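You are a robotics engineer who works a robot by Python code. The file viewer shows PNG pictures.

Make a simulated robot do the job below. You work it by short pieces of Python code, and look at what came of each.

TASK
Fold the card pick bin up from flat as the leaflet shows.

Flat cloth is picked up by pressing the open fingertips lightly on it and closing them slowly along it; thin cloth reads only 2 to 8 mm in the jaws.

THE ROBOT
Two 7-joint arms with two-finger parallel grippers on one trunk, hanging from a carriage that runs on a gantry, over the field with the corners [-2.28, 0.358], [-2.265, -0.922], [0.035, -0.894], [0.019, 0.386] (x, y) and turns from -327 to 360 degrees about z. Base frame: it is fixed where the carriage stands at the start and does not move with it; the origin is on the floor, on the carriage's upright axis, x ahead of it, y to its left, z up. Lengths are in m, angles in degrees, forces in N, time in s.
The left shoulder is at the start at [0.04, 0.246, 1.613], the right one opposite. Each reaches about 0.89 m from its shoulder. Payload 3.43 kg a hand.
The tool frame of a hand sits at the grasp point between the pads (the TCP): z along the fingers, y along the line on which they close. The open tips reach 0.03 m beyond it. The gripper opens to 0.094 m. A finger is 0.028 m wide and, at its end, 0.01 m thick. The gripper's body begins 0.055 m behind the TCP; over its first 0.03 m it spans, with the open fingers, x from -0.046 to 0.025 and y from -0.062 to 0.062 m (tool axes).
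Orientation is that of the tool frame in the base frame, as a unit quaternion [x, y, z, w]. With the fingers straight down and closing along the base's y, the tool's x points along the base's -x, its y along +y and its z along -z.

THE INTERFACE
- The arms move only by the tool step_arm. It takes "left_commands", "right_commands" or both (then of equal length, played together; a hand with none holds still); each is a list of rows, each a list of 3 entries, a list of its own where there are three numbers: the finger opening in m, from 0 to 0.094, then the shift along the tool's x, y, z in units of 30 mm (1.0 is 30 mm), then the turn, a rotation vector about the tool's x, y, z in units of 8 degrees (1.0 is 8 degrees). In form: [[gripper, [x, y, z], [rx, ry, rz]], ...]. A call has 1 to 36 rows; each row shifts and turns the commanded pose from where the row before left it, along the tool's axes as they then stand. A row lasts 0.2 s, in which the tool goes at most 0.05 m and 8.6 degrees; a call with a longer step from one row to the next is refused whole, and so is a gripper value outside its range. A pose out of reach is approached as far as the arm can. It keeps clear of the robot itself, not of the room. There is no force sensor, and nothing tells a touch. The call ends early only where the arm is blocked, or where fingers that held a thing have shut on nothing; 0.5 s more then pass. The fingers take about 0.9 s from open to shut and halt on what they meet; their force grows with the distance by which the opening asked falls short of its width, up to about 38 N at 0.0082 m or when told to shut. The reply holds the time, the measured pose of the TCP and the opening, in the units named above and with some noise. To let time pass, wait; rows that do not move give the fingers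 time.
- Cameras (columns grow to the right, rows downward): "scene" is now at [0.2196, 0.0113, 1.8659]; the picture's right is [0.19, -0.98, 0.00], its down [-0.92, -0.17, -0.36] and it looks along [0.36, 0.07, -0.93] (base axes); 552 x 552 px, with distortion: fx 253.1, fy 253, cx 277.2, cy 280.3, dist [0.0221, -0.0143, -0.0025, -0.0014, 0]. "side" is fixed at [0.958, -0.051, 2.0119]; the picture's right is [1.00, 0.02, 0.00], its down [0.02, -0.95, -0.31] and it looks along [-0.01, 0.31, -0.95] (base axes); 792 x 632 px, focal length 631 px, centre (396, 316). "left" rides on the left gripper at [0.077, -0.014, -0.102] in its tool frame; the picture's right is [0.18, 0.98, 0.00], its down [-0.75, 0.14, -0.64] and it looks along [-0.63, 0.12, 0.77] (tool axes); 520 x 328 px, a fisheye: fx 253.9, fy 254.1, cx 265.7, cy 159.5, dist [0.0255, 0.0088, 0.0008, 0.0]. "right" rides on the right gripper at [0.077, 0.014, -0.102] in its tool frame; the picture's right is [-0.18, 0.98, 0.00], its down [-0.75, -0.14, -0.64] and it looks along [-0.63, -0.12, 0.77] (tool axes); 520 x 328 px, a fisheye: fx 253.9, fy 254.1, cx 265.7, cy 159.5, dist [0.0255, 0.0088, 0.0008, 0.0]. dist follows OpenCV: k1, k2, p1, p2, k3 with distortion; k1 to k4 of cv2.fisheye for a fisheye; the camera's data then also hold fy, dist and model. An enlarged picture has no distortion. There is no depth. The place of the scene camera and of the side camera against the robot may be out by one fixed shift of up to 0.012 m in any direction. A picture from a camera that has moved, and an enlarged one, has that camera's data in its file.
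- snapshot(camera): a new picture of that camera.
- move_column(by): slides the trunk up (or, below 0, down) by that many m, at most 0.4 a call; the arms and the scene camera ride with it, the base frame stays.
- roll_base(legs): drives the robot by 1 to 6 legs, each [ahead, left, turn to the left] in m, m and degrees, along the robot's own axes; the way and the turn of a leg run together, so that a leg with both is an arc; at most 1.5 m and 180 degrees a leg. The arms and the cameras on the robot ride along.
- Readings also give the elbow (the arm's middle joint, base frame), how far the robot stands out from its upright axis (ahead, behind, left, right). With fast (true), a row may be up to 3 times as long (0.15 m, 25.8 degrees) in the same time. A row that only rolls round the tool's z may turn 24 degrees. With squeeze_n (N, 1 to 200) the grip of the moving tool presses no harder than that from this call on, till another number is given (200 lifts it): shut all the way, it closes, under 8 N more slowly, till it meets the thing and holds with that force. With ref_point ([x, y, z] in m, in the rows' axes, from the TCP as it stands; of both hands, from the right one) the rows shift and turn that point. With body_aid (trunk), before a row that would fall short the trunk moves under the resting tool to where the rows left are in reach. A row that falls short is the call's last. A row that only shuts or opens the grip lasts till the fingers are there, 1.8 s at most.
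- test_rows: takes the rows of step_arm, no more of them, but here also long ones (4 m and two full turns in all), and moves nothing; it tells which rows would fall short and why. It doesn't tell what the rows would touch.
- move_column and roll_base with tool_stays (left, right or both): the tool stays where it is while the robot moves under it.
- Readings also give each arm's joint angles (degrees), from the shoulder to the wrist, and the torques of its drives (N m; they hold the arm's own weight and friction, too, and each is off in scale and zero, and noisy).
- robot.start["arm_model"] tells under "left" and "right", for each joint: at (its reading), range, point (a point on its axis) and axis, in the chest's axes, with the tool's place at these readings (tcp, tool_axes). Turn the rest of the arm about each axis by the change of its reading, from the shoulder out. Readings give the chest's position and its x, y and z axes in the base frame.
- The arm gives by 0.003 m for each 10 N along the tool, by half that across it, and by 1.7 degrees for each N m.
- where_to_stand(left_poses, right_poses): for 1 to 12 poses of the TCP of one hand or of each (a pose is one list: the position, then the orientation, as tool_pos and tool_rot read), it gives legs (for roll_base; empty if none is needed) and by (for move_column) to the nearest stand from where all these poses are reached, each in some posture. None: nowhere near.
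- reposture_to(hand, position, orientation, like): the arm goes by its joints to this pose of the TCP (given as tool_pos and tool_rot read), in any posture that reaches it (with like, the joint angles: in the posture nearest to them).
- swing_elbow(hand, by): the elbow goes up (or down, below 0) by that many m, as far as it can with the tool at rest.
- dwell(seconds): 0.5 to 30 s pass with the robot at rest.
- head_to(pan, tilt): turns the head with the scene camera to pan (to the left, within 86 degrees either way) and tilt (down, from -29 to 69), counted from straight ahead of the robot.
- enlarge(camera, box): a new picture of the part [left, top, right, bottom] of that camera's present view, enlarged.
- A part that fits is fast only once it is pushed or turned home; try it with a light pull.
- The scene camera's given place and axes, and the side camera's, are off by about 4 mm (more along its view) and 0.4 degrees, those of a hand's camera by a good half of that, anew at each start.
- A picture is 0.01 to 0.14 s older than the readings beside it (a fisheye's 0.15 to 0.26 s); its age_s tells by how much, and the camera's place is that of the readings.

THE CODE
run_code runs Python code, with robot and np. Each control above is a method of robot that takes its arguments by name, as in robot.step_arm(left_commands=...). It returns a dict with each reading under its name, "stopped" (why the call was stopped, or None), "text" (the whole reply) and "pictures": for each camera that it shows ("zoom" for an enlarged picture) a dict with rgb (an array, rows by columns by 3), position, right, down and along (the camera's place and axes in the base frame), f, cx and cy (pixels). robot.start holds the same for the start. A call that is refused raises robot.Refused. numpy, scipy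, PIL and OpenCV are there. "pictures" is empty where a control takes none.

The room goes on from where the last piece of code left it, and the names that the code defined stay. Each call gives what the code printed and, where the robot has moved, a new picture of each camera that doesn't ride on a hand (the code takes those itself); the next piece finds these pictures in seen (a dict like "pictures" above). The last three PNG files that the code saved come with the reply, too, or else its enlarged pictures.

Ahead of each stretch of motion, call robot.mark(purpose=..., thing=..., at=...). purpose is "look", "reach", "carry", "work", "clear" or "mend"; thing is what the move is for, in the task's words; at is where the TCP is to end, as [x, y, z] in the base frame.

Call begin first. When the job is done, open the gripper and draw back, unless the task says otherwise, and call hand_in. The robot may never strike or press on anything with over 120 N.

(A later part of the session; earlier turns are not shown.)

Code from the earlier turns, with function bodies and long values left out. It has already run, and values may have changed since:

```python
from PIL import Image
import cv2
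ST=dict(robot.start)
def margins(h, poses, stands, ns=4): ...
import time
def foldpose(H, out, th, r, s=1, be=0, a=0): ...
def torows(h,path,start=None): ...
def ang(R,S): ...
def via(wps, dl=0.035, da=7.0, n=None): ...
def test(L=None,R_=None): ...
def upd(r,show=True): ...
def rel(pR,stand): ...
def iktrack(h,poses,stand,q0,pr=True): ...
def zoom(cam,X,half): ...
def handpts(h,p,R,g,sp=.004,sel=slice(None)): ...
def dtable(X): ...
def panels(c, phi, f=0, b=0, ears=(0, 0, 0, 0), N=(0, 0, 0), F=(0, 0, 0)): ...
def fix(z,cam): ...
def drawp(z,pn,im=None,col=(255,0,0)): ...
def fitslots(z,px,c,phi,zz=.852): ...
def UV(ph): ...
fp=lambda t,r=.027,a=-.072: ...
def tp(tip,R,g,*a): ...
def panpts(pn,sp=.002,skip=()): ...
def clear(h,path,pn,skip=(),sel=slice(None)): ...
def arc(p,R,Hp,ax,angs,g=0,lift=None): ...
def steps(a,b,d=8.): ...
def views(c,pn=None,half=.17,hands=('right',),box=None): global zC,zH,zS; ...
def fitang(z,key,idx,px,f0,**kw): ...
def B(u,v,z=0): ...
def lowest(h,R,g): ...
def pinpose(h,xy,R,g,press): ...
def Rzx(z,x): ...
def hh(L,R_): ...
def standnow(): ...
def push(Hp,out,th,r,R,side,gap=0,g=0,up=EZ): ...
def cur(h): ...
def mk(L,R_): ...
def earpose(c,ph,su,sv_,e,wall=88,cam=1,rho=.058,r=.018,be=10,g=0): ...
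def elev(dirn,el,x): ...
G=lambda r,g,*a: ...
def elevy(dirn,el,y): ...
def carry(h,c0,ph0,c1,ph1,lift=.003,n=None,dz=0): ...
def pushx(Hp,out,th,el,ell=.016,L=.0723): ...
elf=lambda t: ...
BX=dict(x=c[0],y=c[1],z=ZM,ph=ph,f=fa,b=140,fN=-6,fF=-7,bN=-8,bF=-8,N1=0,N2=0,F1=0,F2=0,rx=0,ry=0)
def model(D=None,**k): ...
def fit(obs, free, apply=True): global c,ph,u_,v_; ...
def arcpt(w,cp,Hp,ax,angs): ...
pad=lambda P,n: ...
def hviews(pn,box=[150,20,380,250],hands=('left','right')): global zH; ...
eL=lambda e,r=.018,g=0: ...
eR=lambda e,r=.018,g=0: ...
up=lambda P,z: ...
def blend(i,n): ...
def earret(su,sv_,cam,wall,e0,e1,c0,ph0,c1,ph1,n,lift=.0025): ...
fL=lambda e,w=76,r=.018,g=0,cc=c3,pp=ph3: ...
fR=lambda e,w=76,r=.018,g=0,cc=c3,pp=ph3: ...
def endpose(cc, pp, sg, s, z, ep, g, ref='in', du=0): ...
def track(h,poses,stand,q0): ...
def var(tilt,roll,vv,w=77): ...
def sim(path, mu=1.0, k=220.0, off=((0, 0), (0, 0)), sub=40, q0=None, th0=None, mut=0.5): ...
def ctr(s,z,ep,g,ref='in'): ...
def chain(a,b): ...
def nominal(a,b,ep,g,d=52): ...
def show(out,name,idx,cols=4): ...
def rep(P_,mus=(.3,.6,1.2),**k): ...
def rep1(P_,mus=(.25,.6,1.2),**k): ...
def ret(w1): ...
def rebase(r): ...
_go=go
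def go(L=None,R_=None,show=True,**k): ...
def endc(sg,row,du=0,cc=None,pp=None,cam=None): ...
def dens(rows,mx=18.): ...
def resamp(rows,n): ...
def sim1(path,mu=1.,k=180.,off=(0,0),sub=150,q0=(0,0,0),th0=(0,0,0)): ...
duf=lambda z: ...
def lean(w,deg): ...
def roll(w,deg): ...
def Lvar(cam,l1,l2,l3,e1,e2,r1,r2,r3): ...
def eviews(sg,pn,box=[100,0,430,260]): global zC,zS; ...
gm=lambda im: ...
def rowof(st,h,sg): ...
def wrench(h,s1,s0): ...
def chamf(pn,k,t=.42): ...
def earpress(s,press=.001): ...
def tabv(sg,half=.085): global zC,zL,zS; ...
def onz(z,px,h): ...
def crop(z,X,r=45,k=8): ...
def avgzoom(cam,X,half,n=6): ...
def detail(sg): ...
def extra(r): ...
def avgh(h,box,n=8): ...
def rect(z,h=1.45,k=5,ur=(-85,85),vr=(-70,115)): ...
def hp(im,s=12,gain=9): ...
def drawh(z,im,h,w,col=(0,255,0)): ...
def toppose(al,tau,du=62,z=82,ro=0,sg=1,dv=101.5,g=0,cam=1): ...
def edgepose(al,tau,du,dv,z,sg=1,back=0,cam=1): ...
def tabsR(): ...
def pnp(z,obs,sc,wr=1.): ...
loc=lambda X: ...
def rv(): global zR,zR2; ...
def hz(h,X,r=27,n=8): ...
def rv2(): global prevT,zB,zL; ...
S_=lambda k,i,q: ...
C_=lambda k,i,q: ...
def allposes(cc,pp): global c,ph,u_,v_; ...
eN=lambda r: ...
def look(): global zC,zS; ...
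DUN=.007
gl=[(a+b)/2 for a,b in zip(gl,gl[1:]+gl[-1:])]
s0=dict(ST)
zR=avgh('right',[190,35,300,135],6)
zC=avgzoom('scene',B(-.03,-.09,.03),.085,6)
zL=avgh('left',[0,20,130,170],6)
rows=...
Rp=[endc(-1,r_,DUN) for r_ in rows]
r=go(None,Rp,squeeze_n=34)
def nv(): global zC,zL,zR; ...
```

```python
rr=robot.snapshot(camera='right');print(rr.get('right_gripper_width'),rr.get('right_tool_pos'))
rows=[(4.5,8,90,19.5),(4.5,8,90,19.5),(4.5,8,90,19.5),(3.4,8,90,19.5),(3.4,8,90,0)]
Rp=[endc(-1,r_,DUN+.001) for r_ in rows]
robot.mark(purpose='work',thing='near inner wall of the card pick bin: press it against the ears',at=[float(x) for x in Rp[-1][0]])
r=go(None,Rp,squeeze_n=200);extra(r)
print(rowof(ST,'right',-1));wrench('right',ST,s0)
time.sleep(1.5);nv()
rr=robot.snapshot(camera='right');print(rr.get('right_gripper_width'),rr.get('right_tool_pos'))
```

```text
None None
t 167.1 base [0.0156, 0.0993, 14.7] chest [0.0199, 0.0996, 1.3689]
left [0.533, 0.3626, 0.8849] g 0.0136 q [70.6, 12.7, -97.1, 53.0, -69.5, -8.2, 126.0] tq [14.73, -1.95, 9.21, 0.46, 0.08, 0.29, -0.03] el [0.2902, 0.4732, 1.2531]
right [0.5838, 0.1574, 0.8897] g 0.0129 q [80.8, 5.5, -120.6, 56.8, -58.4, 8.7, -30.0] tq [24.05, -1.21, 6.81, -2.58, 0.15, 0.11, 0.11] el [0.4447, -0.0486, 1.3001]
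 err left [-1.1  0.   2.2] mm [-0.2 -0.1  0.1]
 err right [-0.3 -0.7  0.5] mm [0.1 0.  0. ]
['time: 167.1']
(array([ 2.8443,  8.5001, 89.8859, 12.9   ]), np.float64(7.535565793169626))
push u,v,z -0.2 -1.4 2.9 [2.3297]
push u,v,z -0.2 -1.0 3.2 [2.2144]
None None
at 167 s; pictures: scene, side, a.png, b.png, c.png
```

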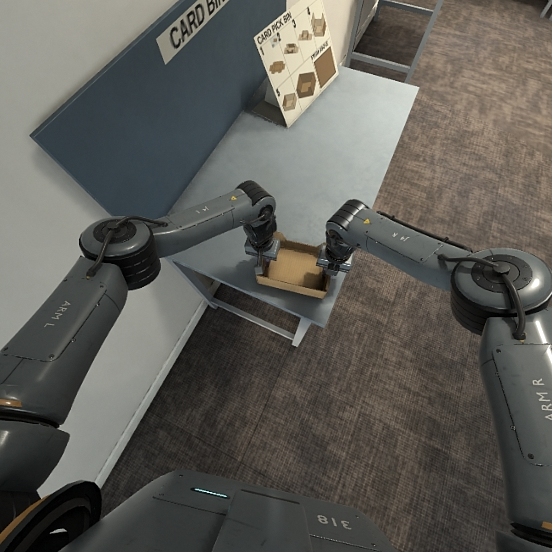

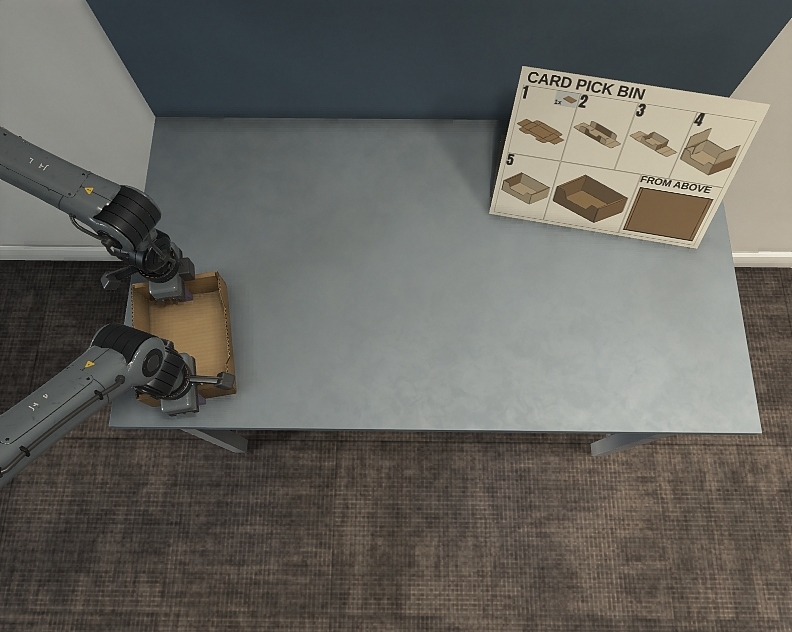

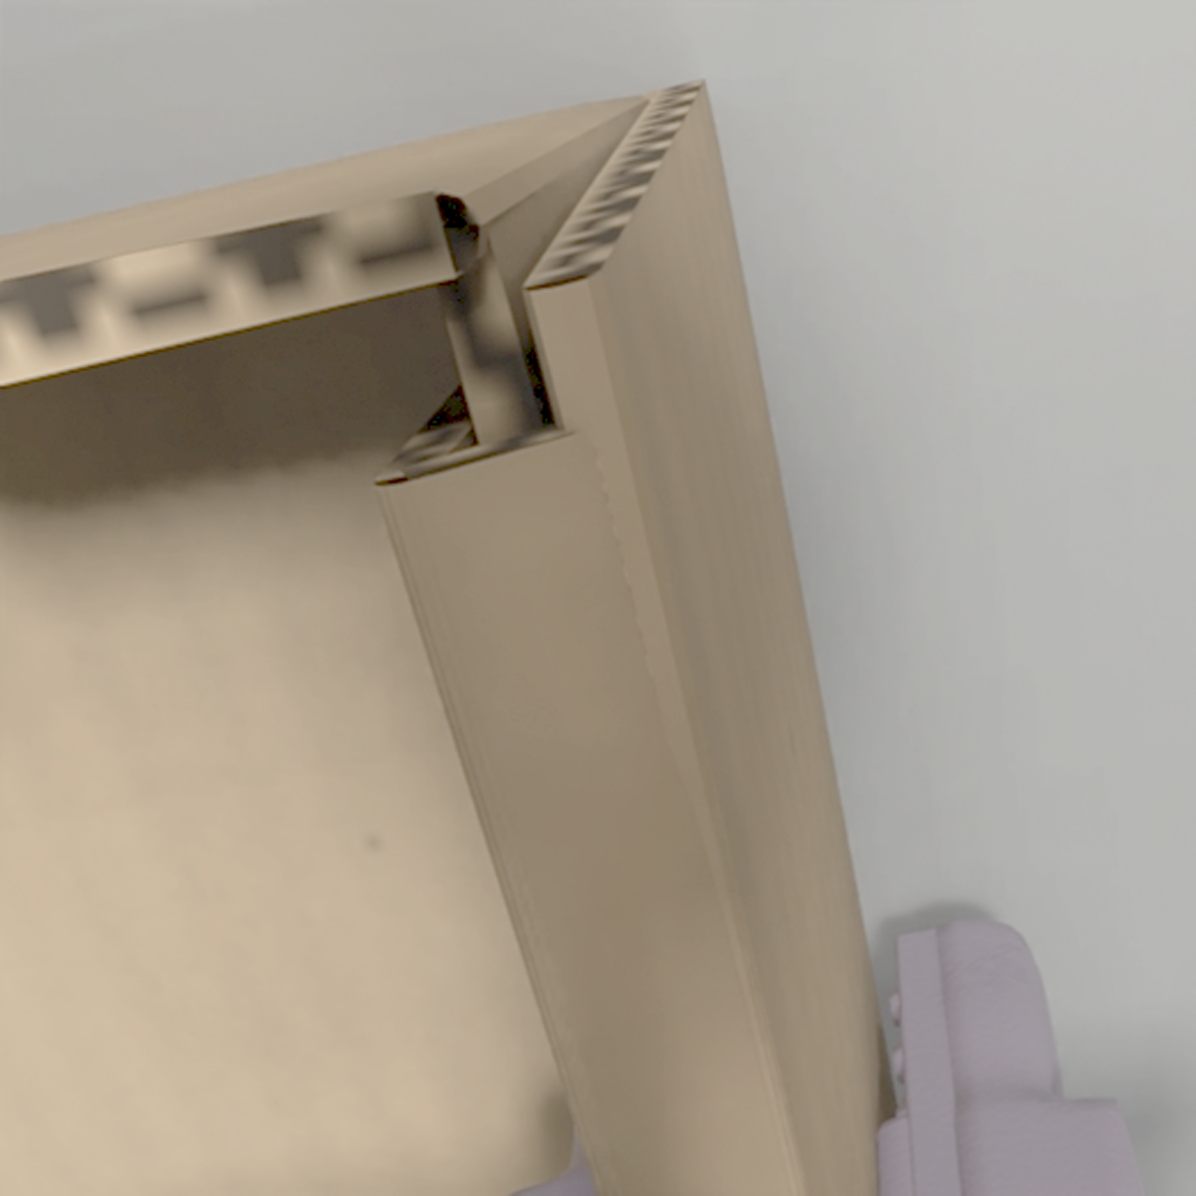

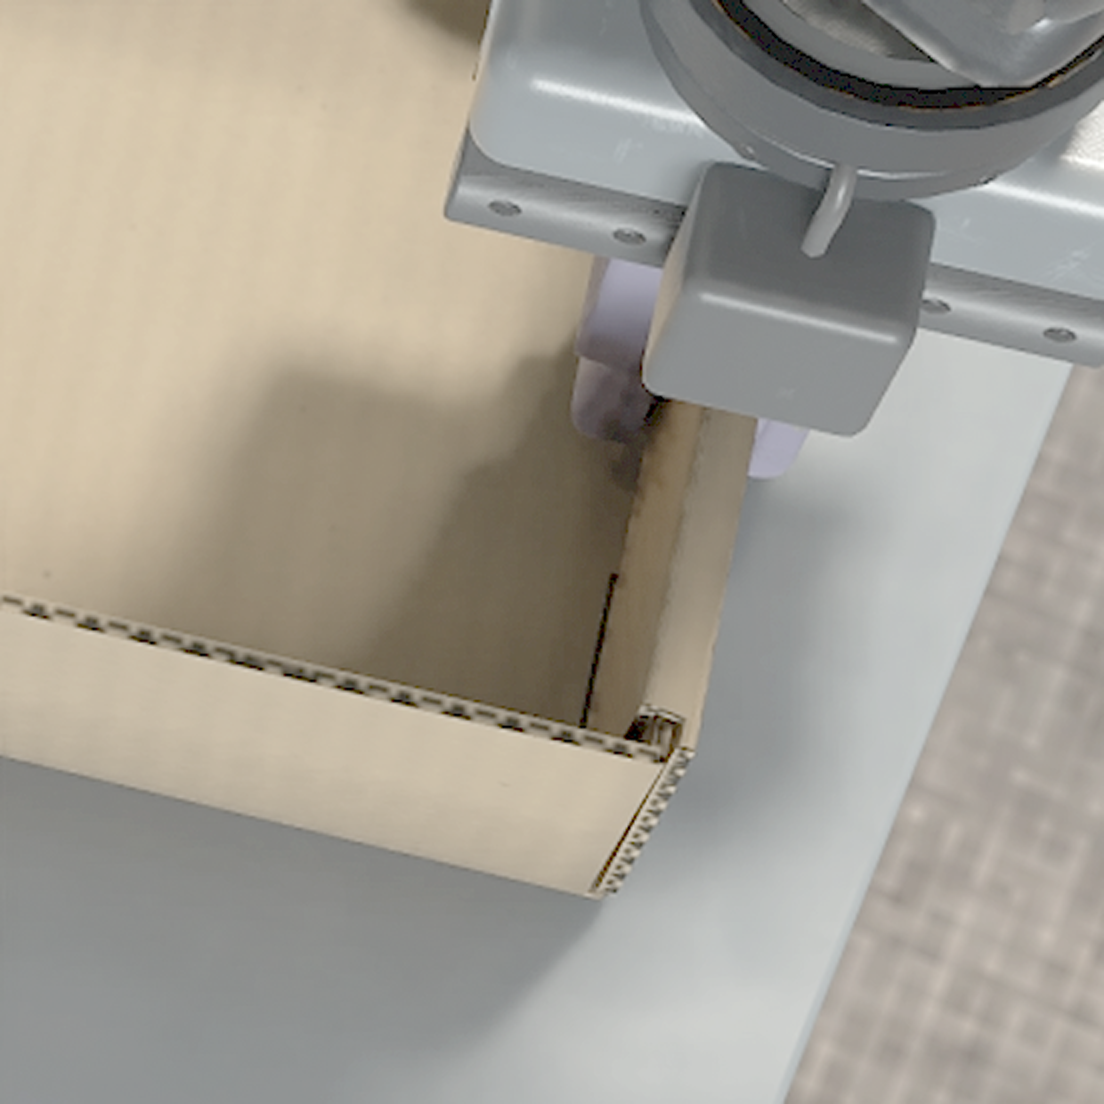

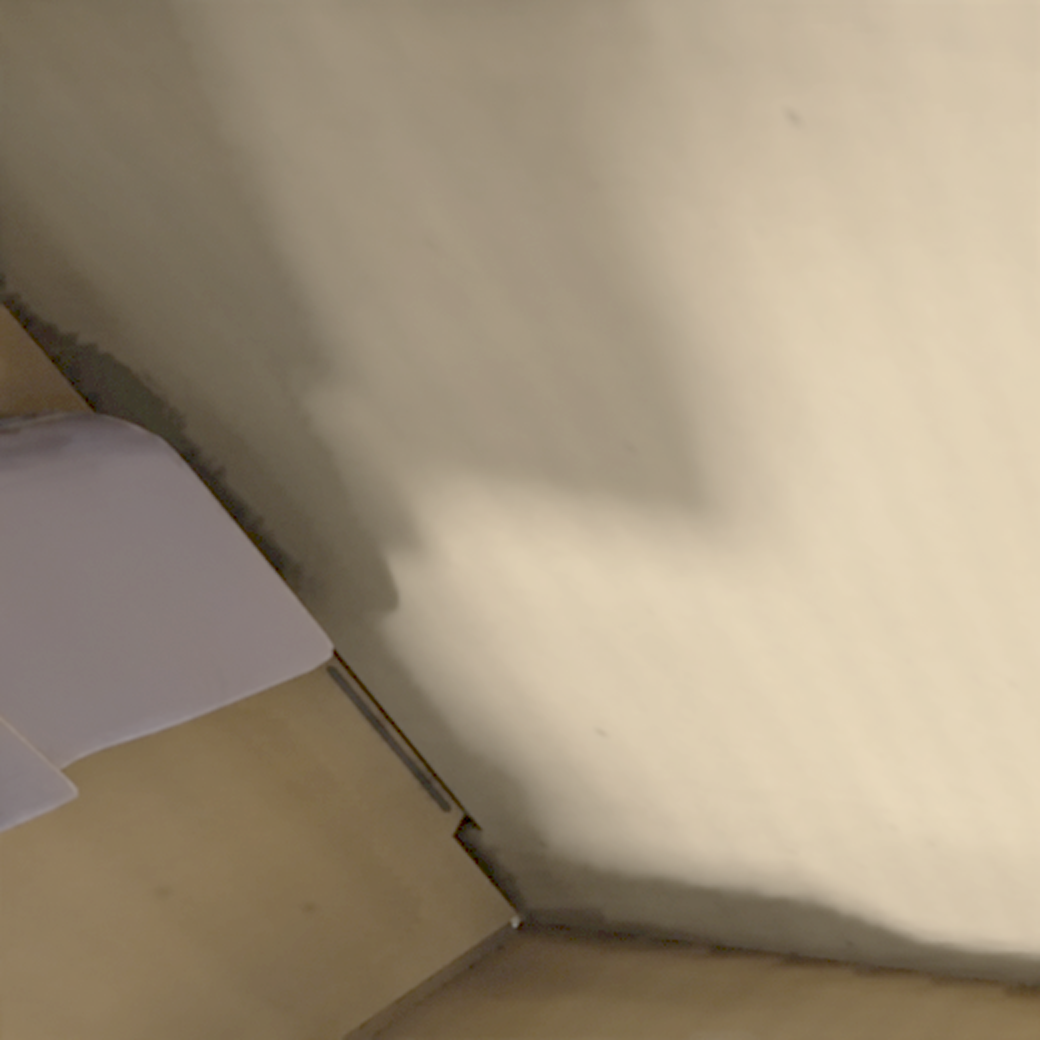

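```python
Rp=[endc(-1,(1.5,-1,90.8,0),DUN-.0005),endc(-1,(-.8,-11,91.6,0),DUN-.002)];Rp+=Rp[-1:]*3
s0=dict(ST)
robot.mark(purpose='work',thing='near inner wall of the card pick bin: press its tabs down into the slots',at=[float(x) for x in Rp[-1][0]])
t=robot.test_rows(**mk(None,Rp))['text'];assert 'every row' in t,t
r=_go(None,Rp,squeeze_n=13);extra(r)
print(rowof(ST,'right',-1));wrench('right',ST,s0)
time.sleep(2.7);nv()
```

```text
t 168.7 base [0.0156, 0.0993, 14.7] chest [0.0222, 0.1007, 1.3699]
left [0.5342, 0.3637, 0.8842] g 0.0136 q [70.5, 12.7, -97.1, 53.0, -69.3, -8.2, 125.9] tq [16.16, -1.55, 9.52, 0.24, 0.14, 0.06, 0.06] el [0.2902, 0.4732, 1.2531]
right [0.5836, 0.1587, 0.8834] g 0.0137 q [79.9, 4.7, -121.0, 55.3, -58.3, 8.5, -30.1] tq [11.36, 1.99, 0.08, -2.49, -0.27, -0.89, -0.01] el [0.4418, -0.0409, 1.2928]
 err left [0.1 1.1 1.5] mm [-0.3 -0.1 -0.1]
 err right [ 1.8  4.5 13.2] mm [ 1.1  0.3 -0.2]
['time: 168.7']
(array([ 3.8601,  2.201 , 90.456 , 13.7   ]), np.float64(7.558350362700929))
push u,v,z 3.1 -1.7 -27.4 [0.2041]
push u,v,z 2.6 -5.4 -26.5 [0.4163]
at 169 s; pictures: scene, side, a.png, b.png, c.png
```

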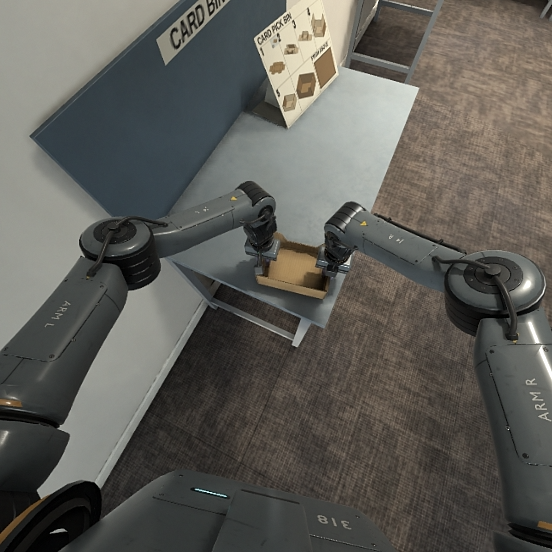

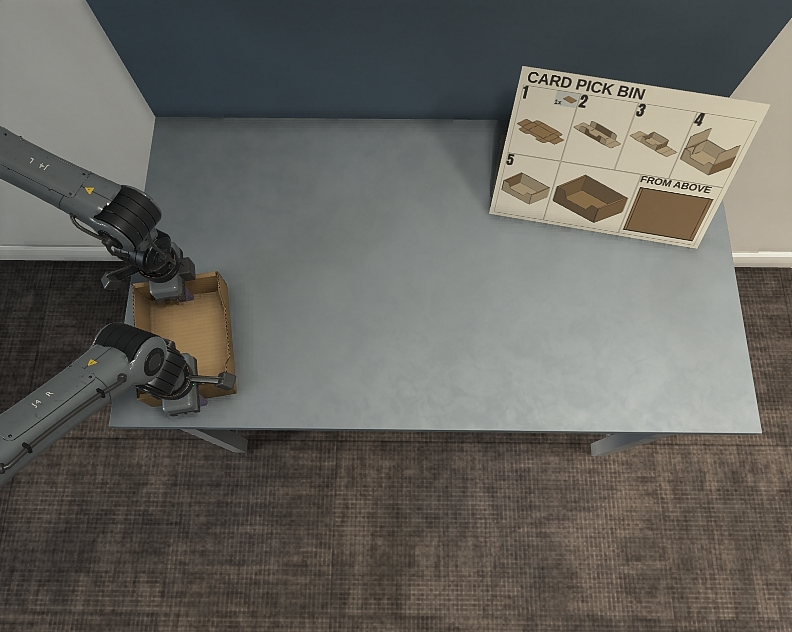

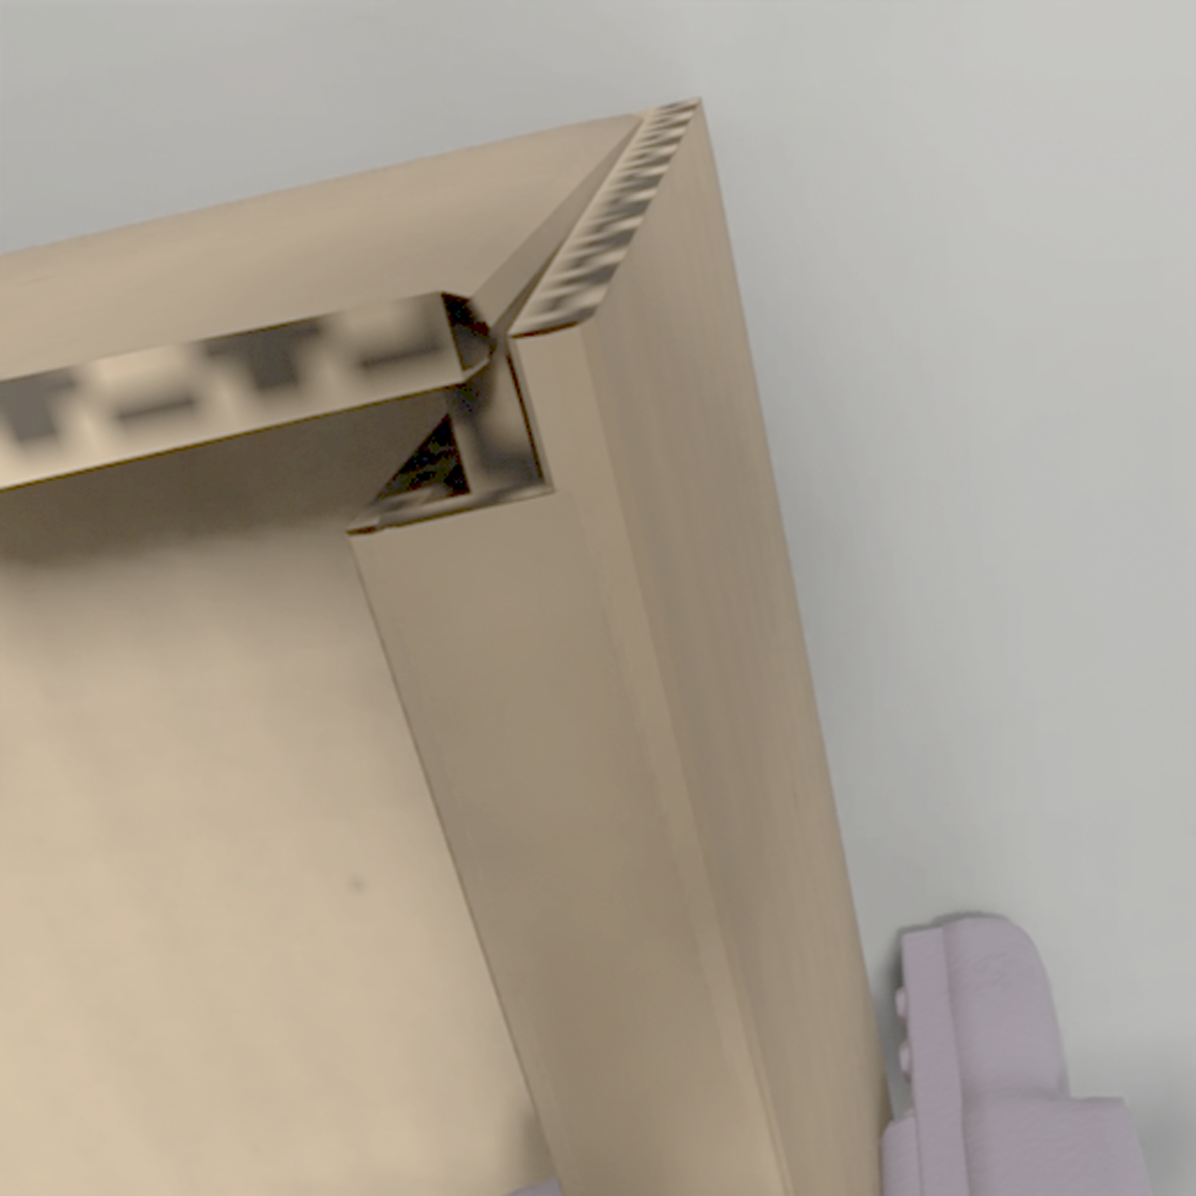

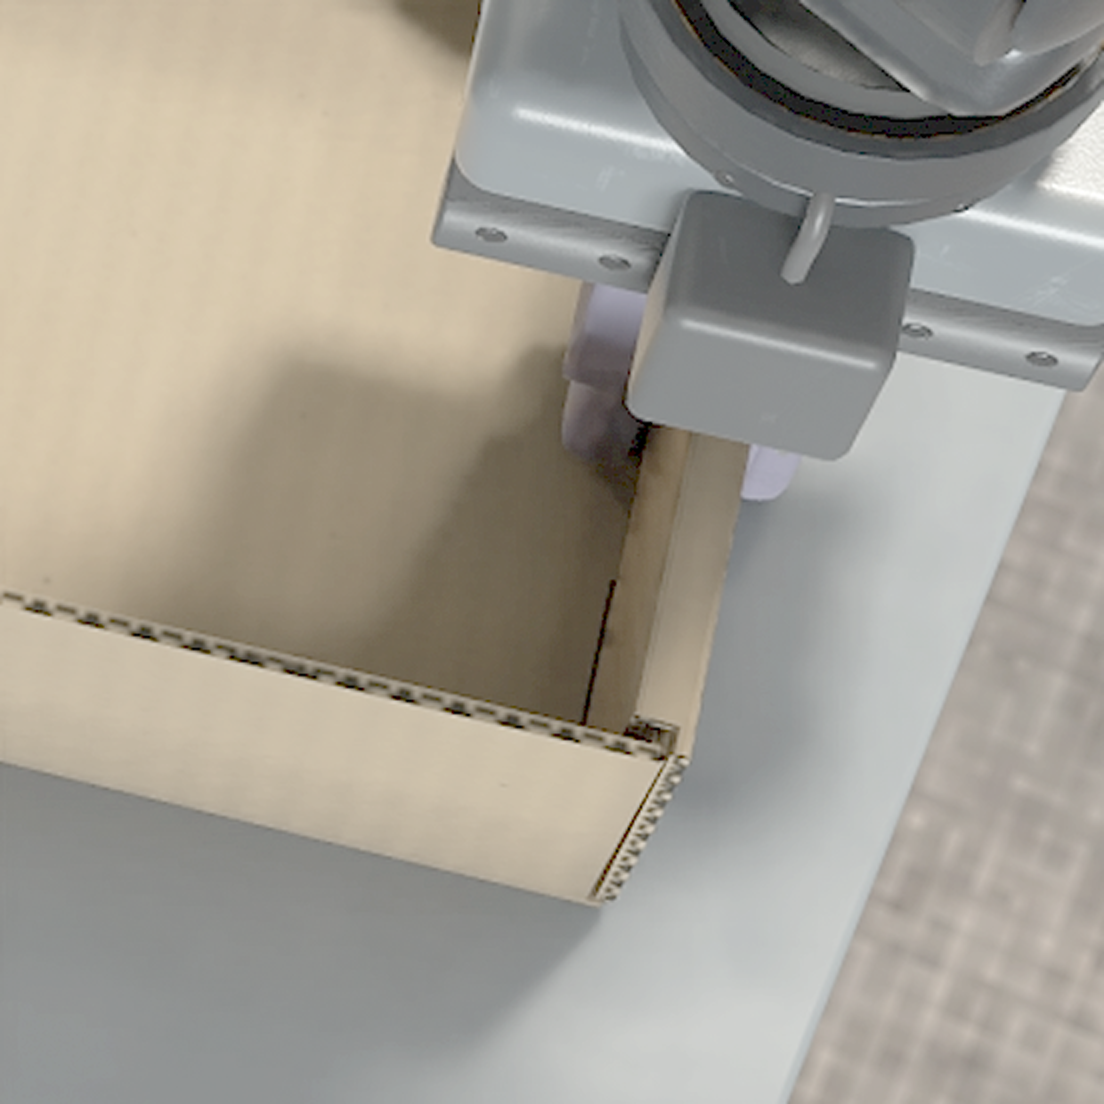

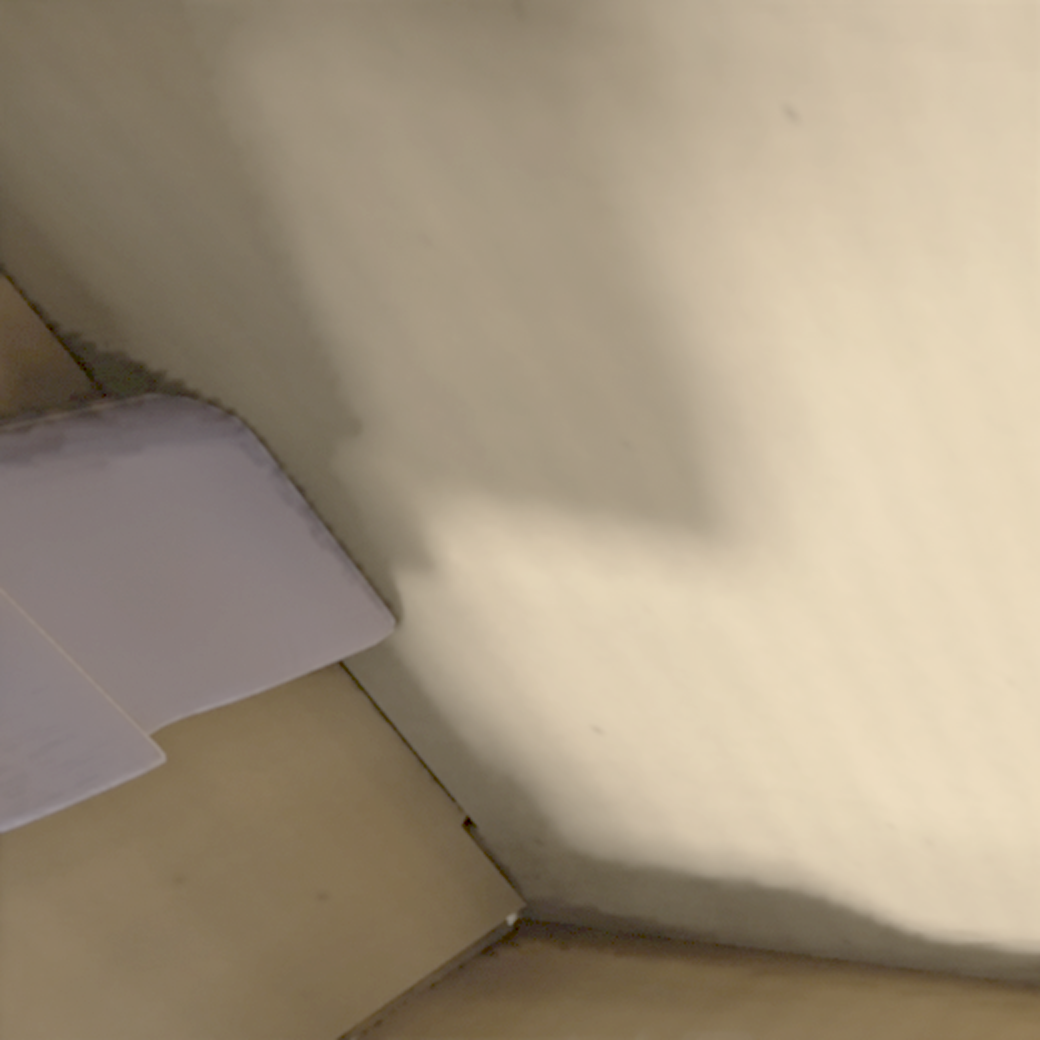

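```python
Rp=[endc(-1,(-.8,-11,91.6,20),DUN-.002),endc(-1,(3.2,3.5,90,20),DUN+.001)]
robot.mark(purpose='work',thing='near inner wall of the card pick bin: ease the pinch to check that it stays',at=[float(x) for x in Rp[-1][0]])
r=go(None,Rp);extra(r)
print(rowof(ST,'right',-1))
time.sleep(2.);nv()
```

```text
t 170.2 base [0.0157, 0.0993, 14.7] chest [0.0204, 0.0989, 1.3684]
left [0.5344, 0.3618, 0.8843] g 0.0136 q [70.7, 12.6, -97.1, 53.0, -69.5, -8.2, 126.0] tq [14.53, -2.36, 8.65, -0.54, 0.0, 0.18, 0.02] el [0.2927, 0.4717, 1.254]
right [0.5861, 0.1583, 0.8866] g 0.0197 q [80.2, 4.8, -120.7, 55.3, -58.6, 8.9, -30.3] tq [23.95, -0.87, 6.19, -2.67, -0.03, -0.02, 0.09] el [0.4448, -0.0459, 1.2926]
 err left [ 0.3 -0.8  1.6] mm [-0.2 -0.   0.1]
 err right [1.9 0.4 1.9] mm [-0.4  0.2 -0.2]
['time: 170.2']
(array([ 3.0612,  5.4008, 90.3195, 19.7   ]), np.float64(9.82239026989913))
at 170 s; pictures: scene, side, a.png, b.png, c.png
```

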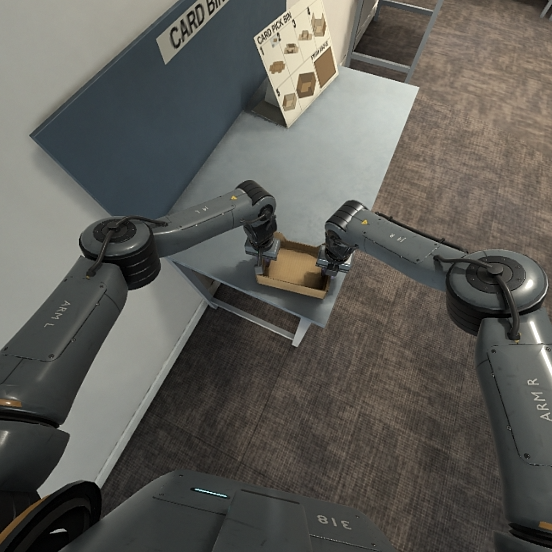

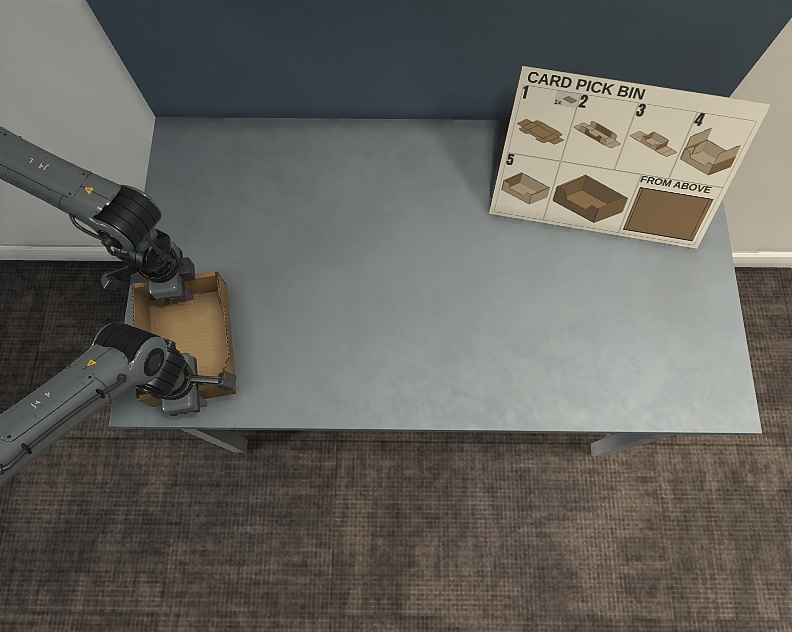

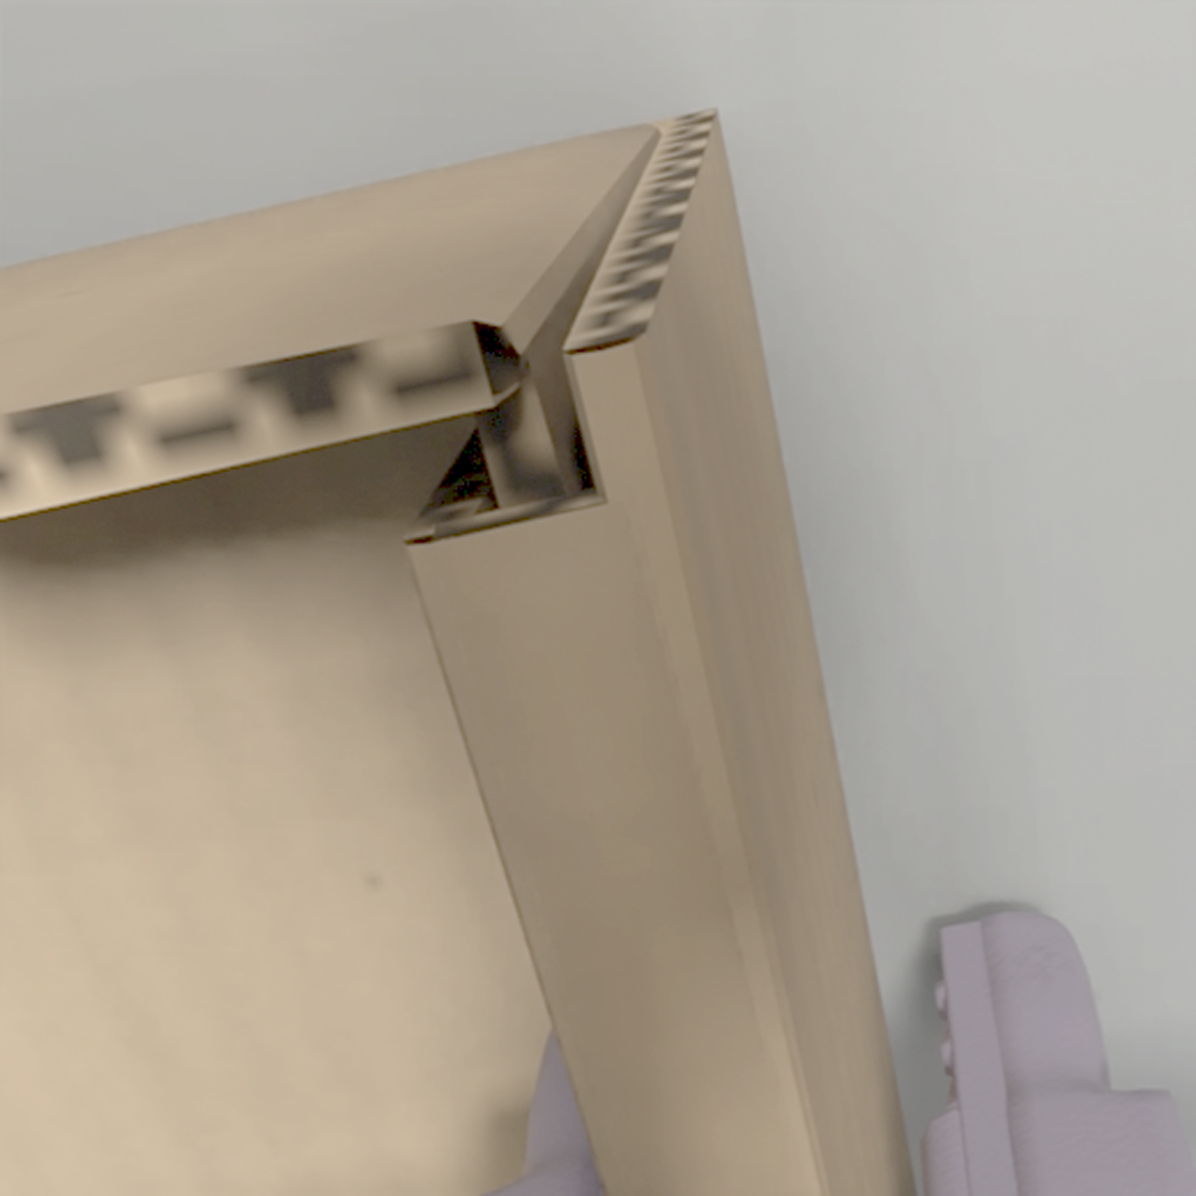

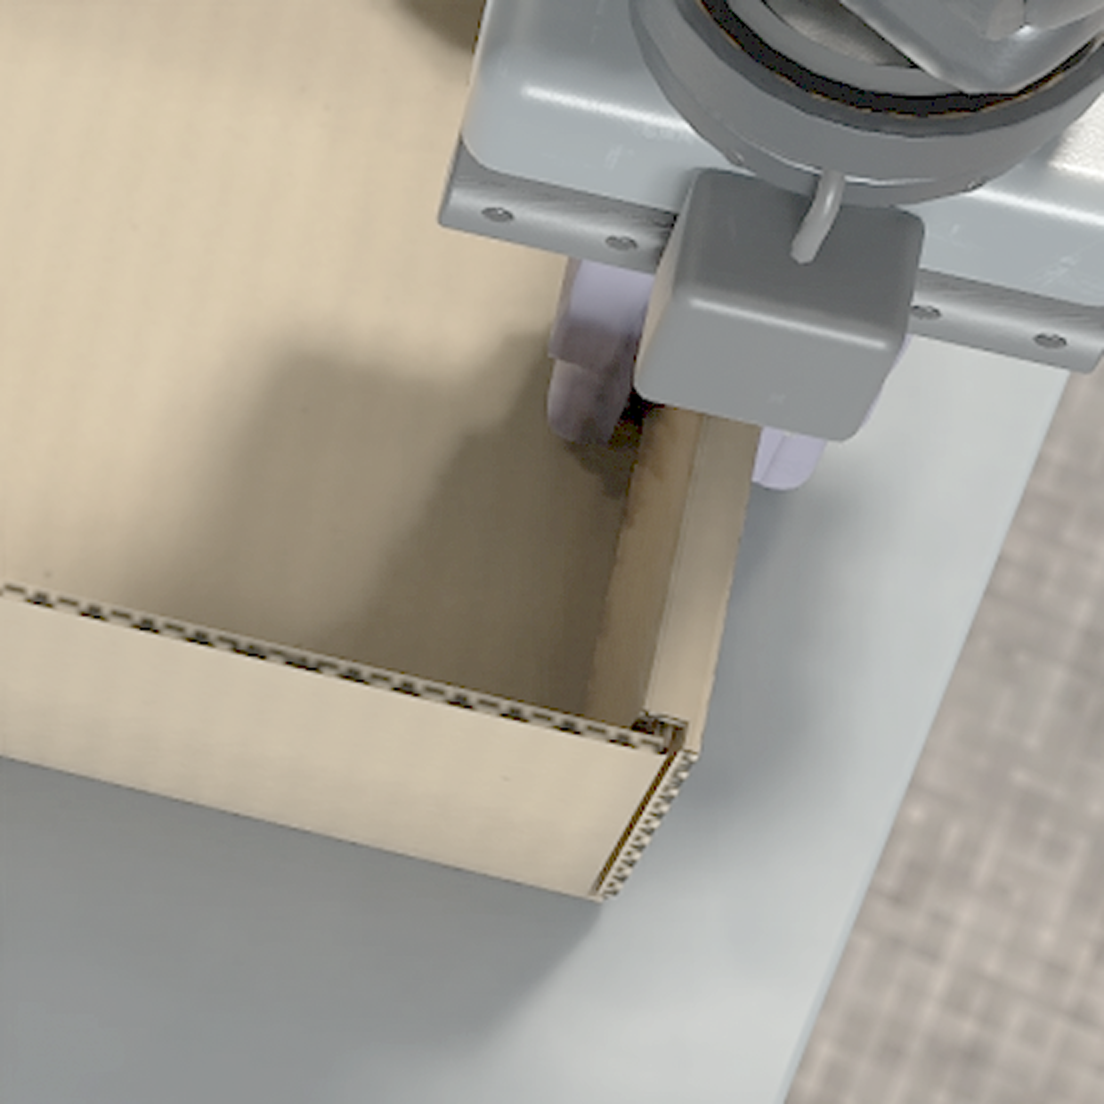

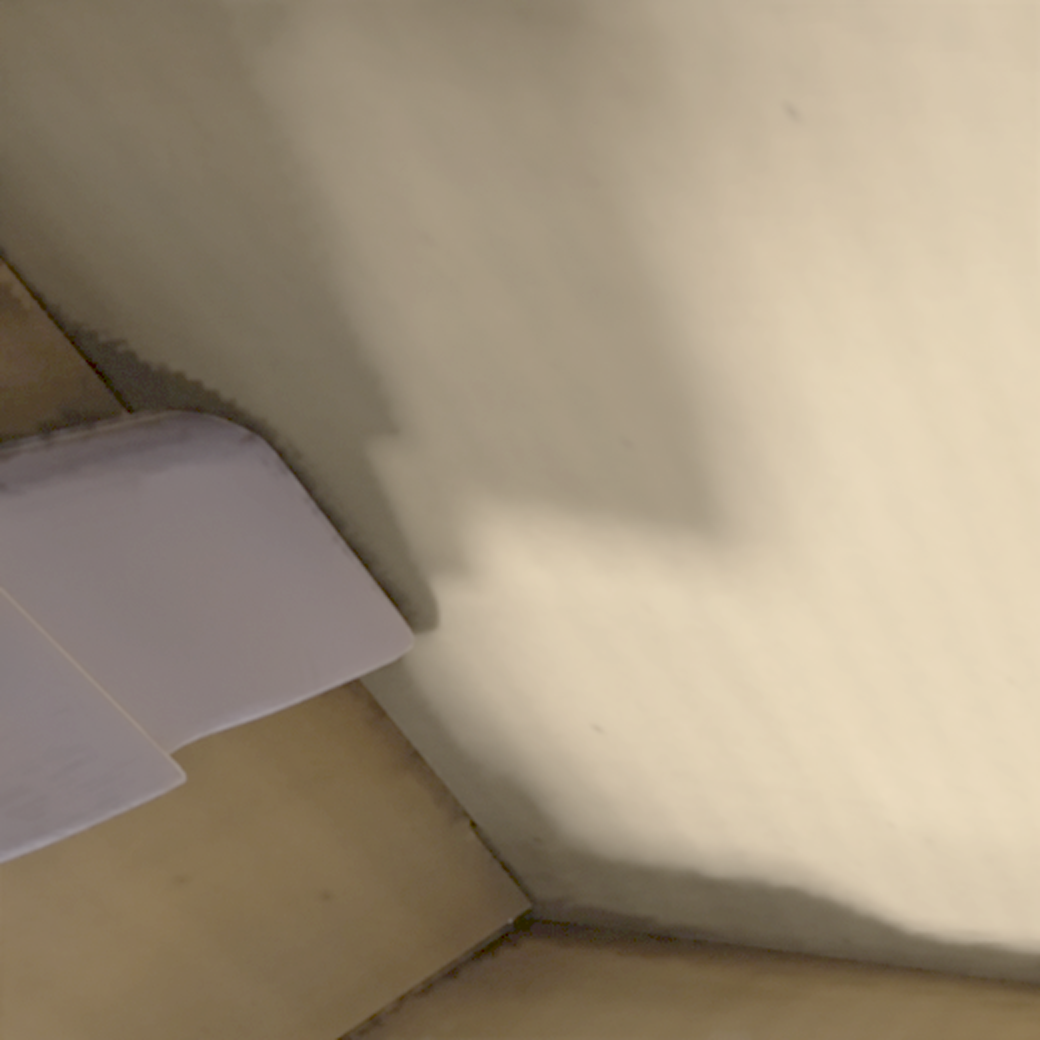

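```python
rows=[(3.2,18,90,26),(3.2,42,90,26),(3,66,90,26),(1.5,83,90,26),(-5,85,90,26),(-8.7,81,90,26)]
Rp=[endc(-1,r_,DUN*(1-i/5)) for i,r_ in enumerate(rows)]
robot.mark(purpose='reach',thing='top of the near inner wall of the card pick bin',at=[float(x) for x in Rp[-1][0]])
r=go(None,Rp);extra(r)
print(rowof(ST,'right',-1))
def nv2():
    global zR,zC,zL
    zR=avgh('right',[210,30,320,130],6);Image.fromarray(cv2.resize(gm(gm(zR['rgb'])),None,fx=2.3,fy=2.3,interpolation=cv2.INTER_CUBIC)).save('a.png')
    zC=avgzoom('scene',B(-.01,-.09,.05),.085,6);Image.fromarray(cv2.resize(gm(gm(zC['rgb'])),None,fx=2,fy=2,interpolation=cv2.INTER_CUBIC)).save('b.png')
    zL=avgh('left',[0,40,90,170],6);Image.fromarray(cv2.resize(gm(gm(zL['rgb'])),None,fx=2,fy=2,interpolation=cv2.INTER_CUBIC)).save('c.png')
time.sleep(1);nv2()
```

```text
t 171.6 base [0.0156, 0.0993, 14.7] chest [0.0203, 0.0988, 1.3679]
left [0.5335, 0.3619, 0.8834] g 0.0136 q [70.7, 12.7, -97.0, 53.1, -69.5, -8.2, 126.0] tq [15.18, -2.48, 8.47, -0.6, -0.18, 0.24, -0.01] el [0.293, 0.4709, 1.2517]
right [0.5789, 0.1472, 0.9636] g 0.0258 q [89.3, 12.0, -117.1, 70.9, -64.3, 8.0, -25.2] tq [23.56, 0.33, 7.97, -2.39, 0.12, -0.03, 0.04] el [0.4598, -0.0823, 1.3511]
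 err left [-0.6 -0.7  0.7] mm [-0.2 -0.   0.1]
 err right [0.3 2.5 1.4] mm [-0.4  0.2 -0.2]
['time: 171.6']
(array([-6.4588, 82.4008, 90.3195, 25.8   ]), np.float64(0.6343990954532361))
at 172 s; pictures: scene, side, a.png, b.png, c.png
```

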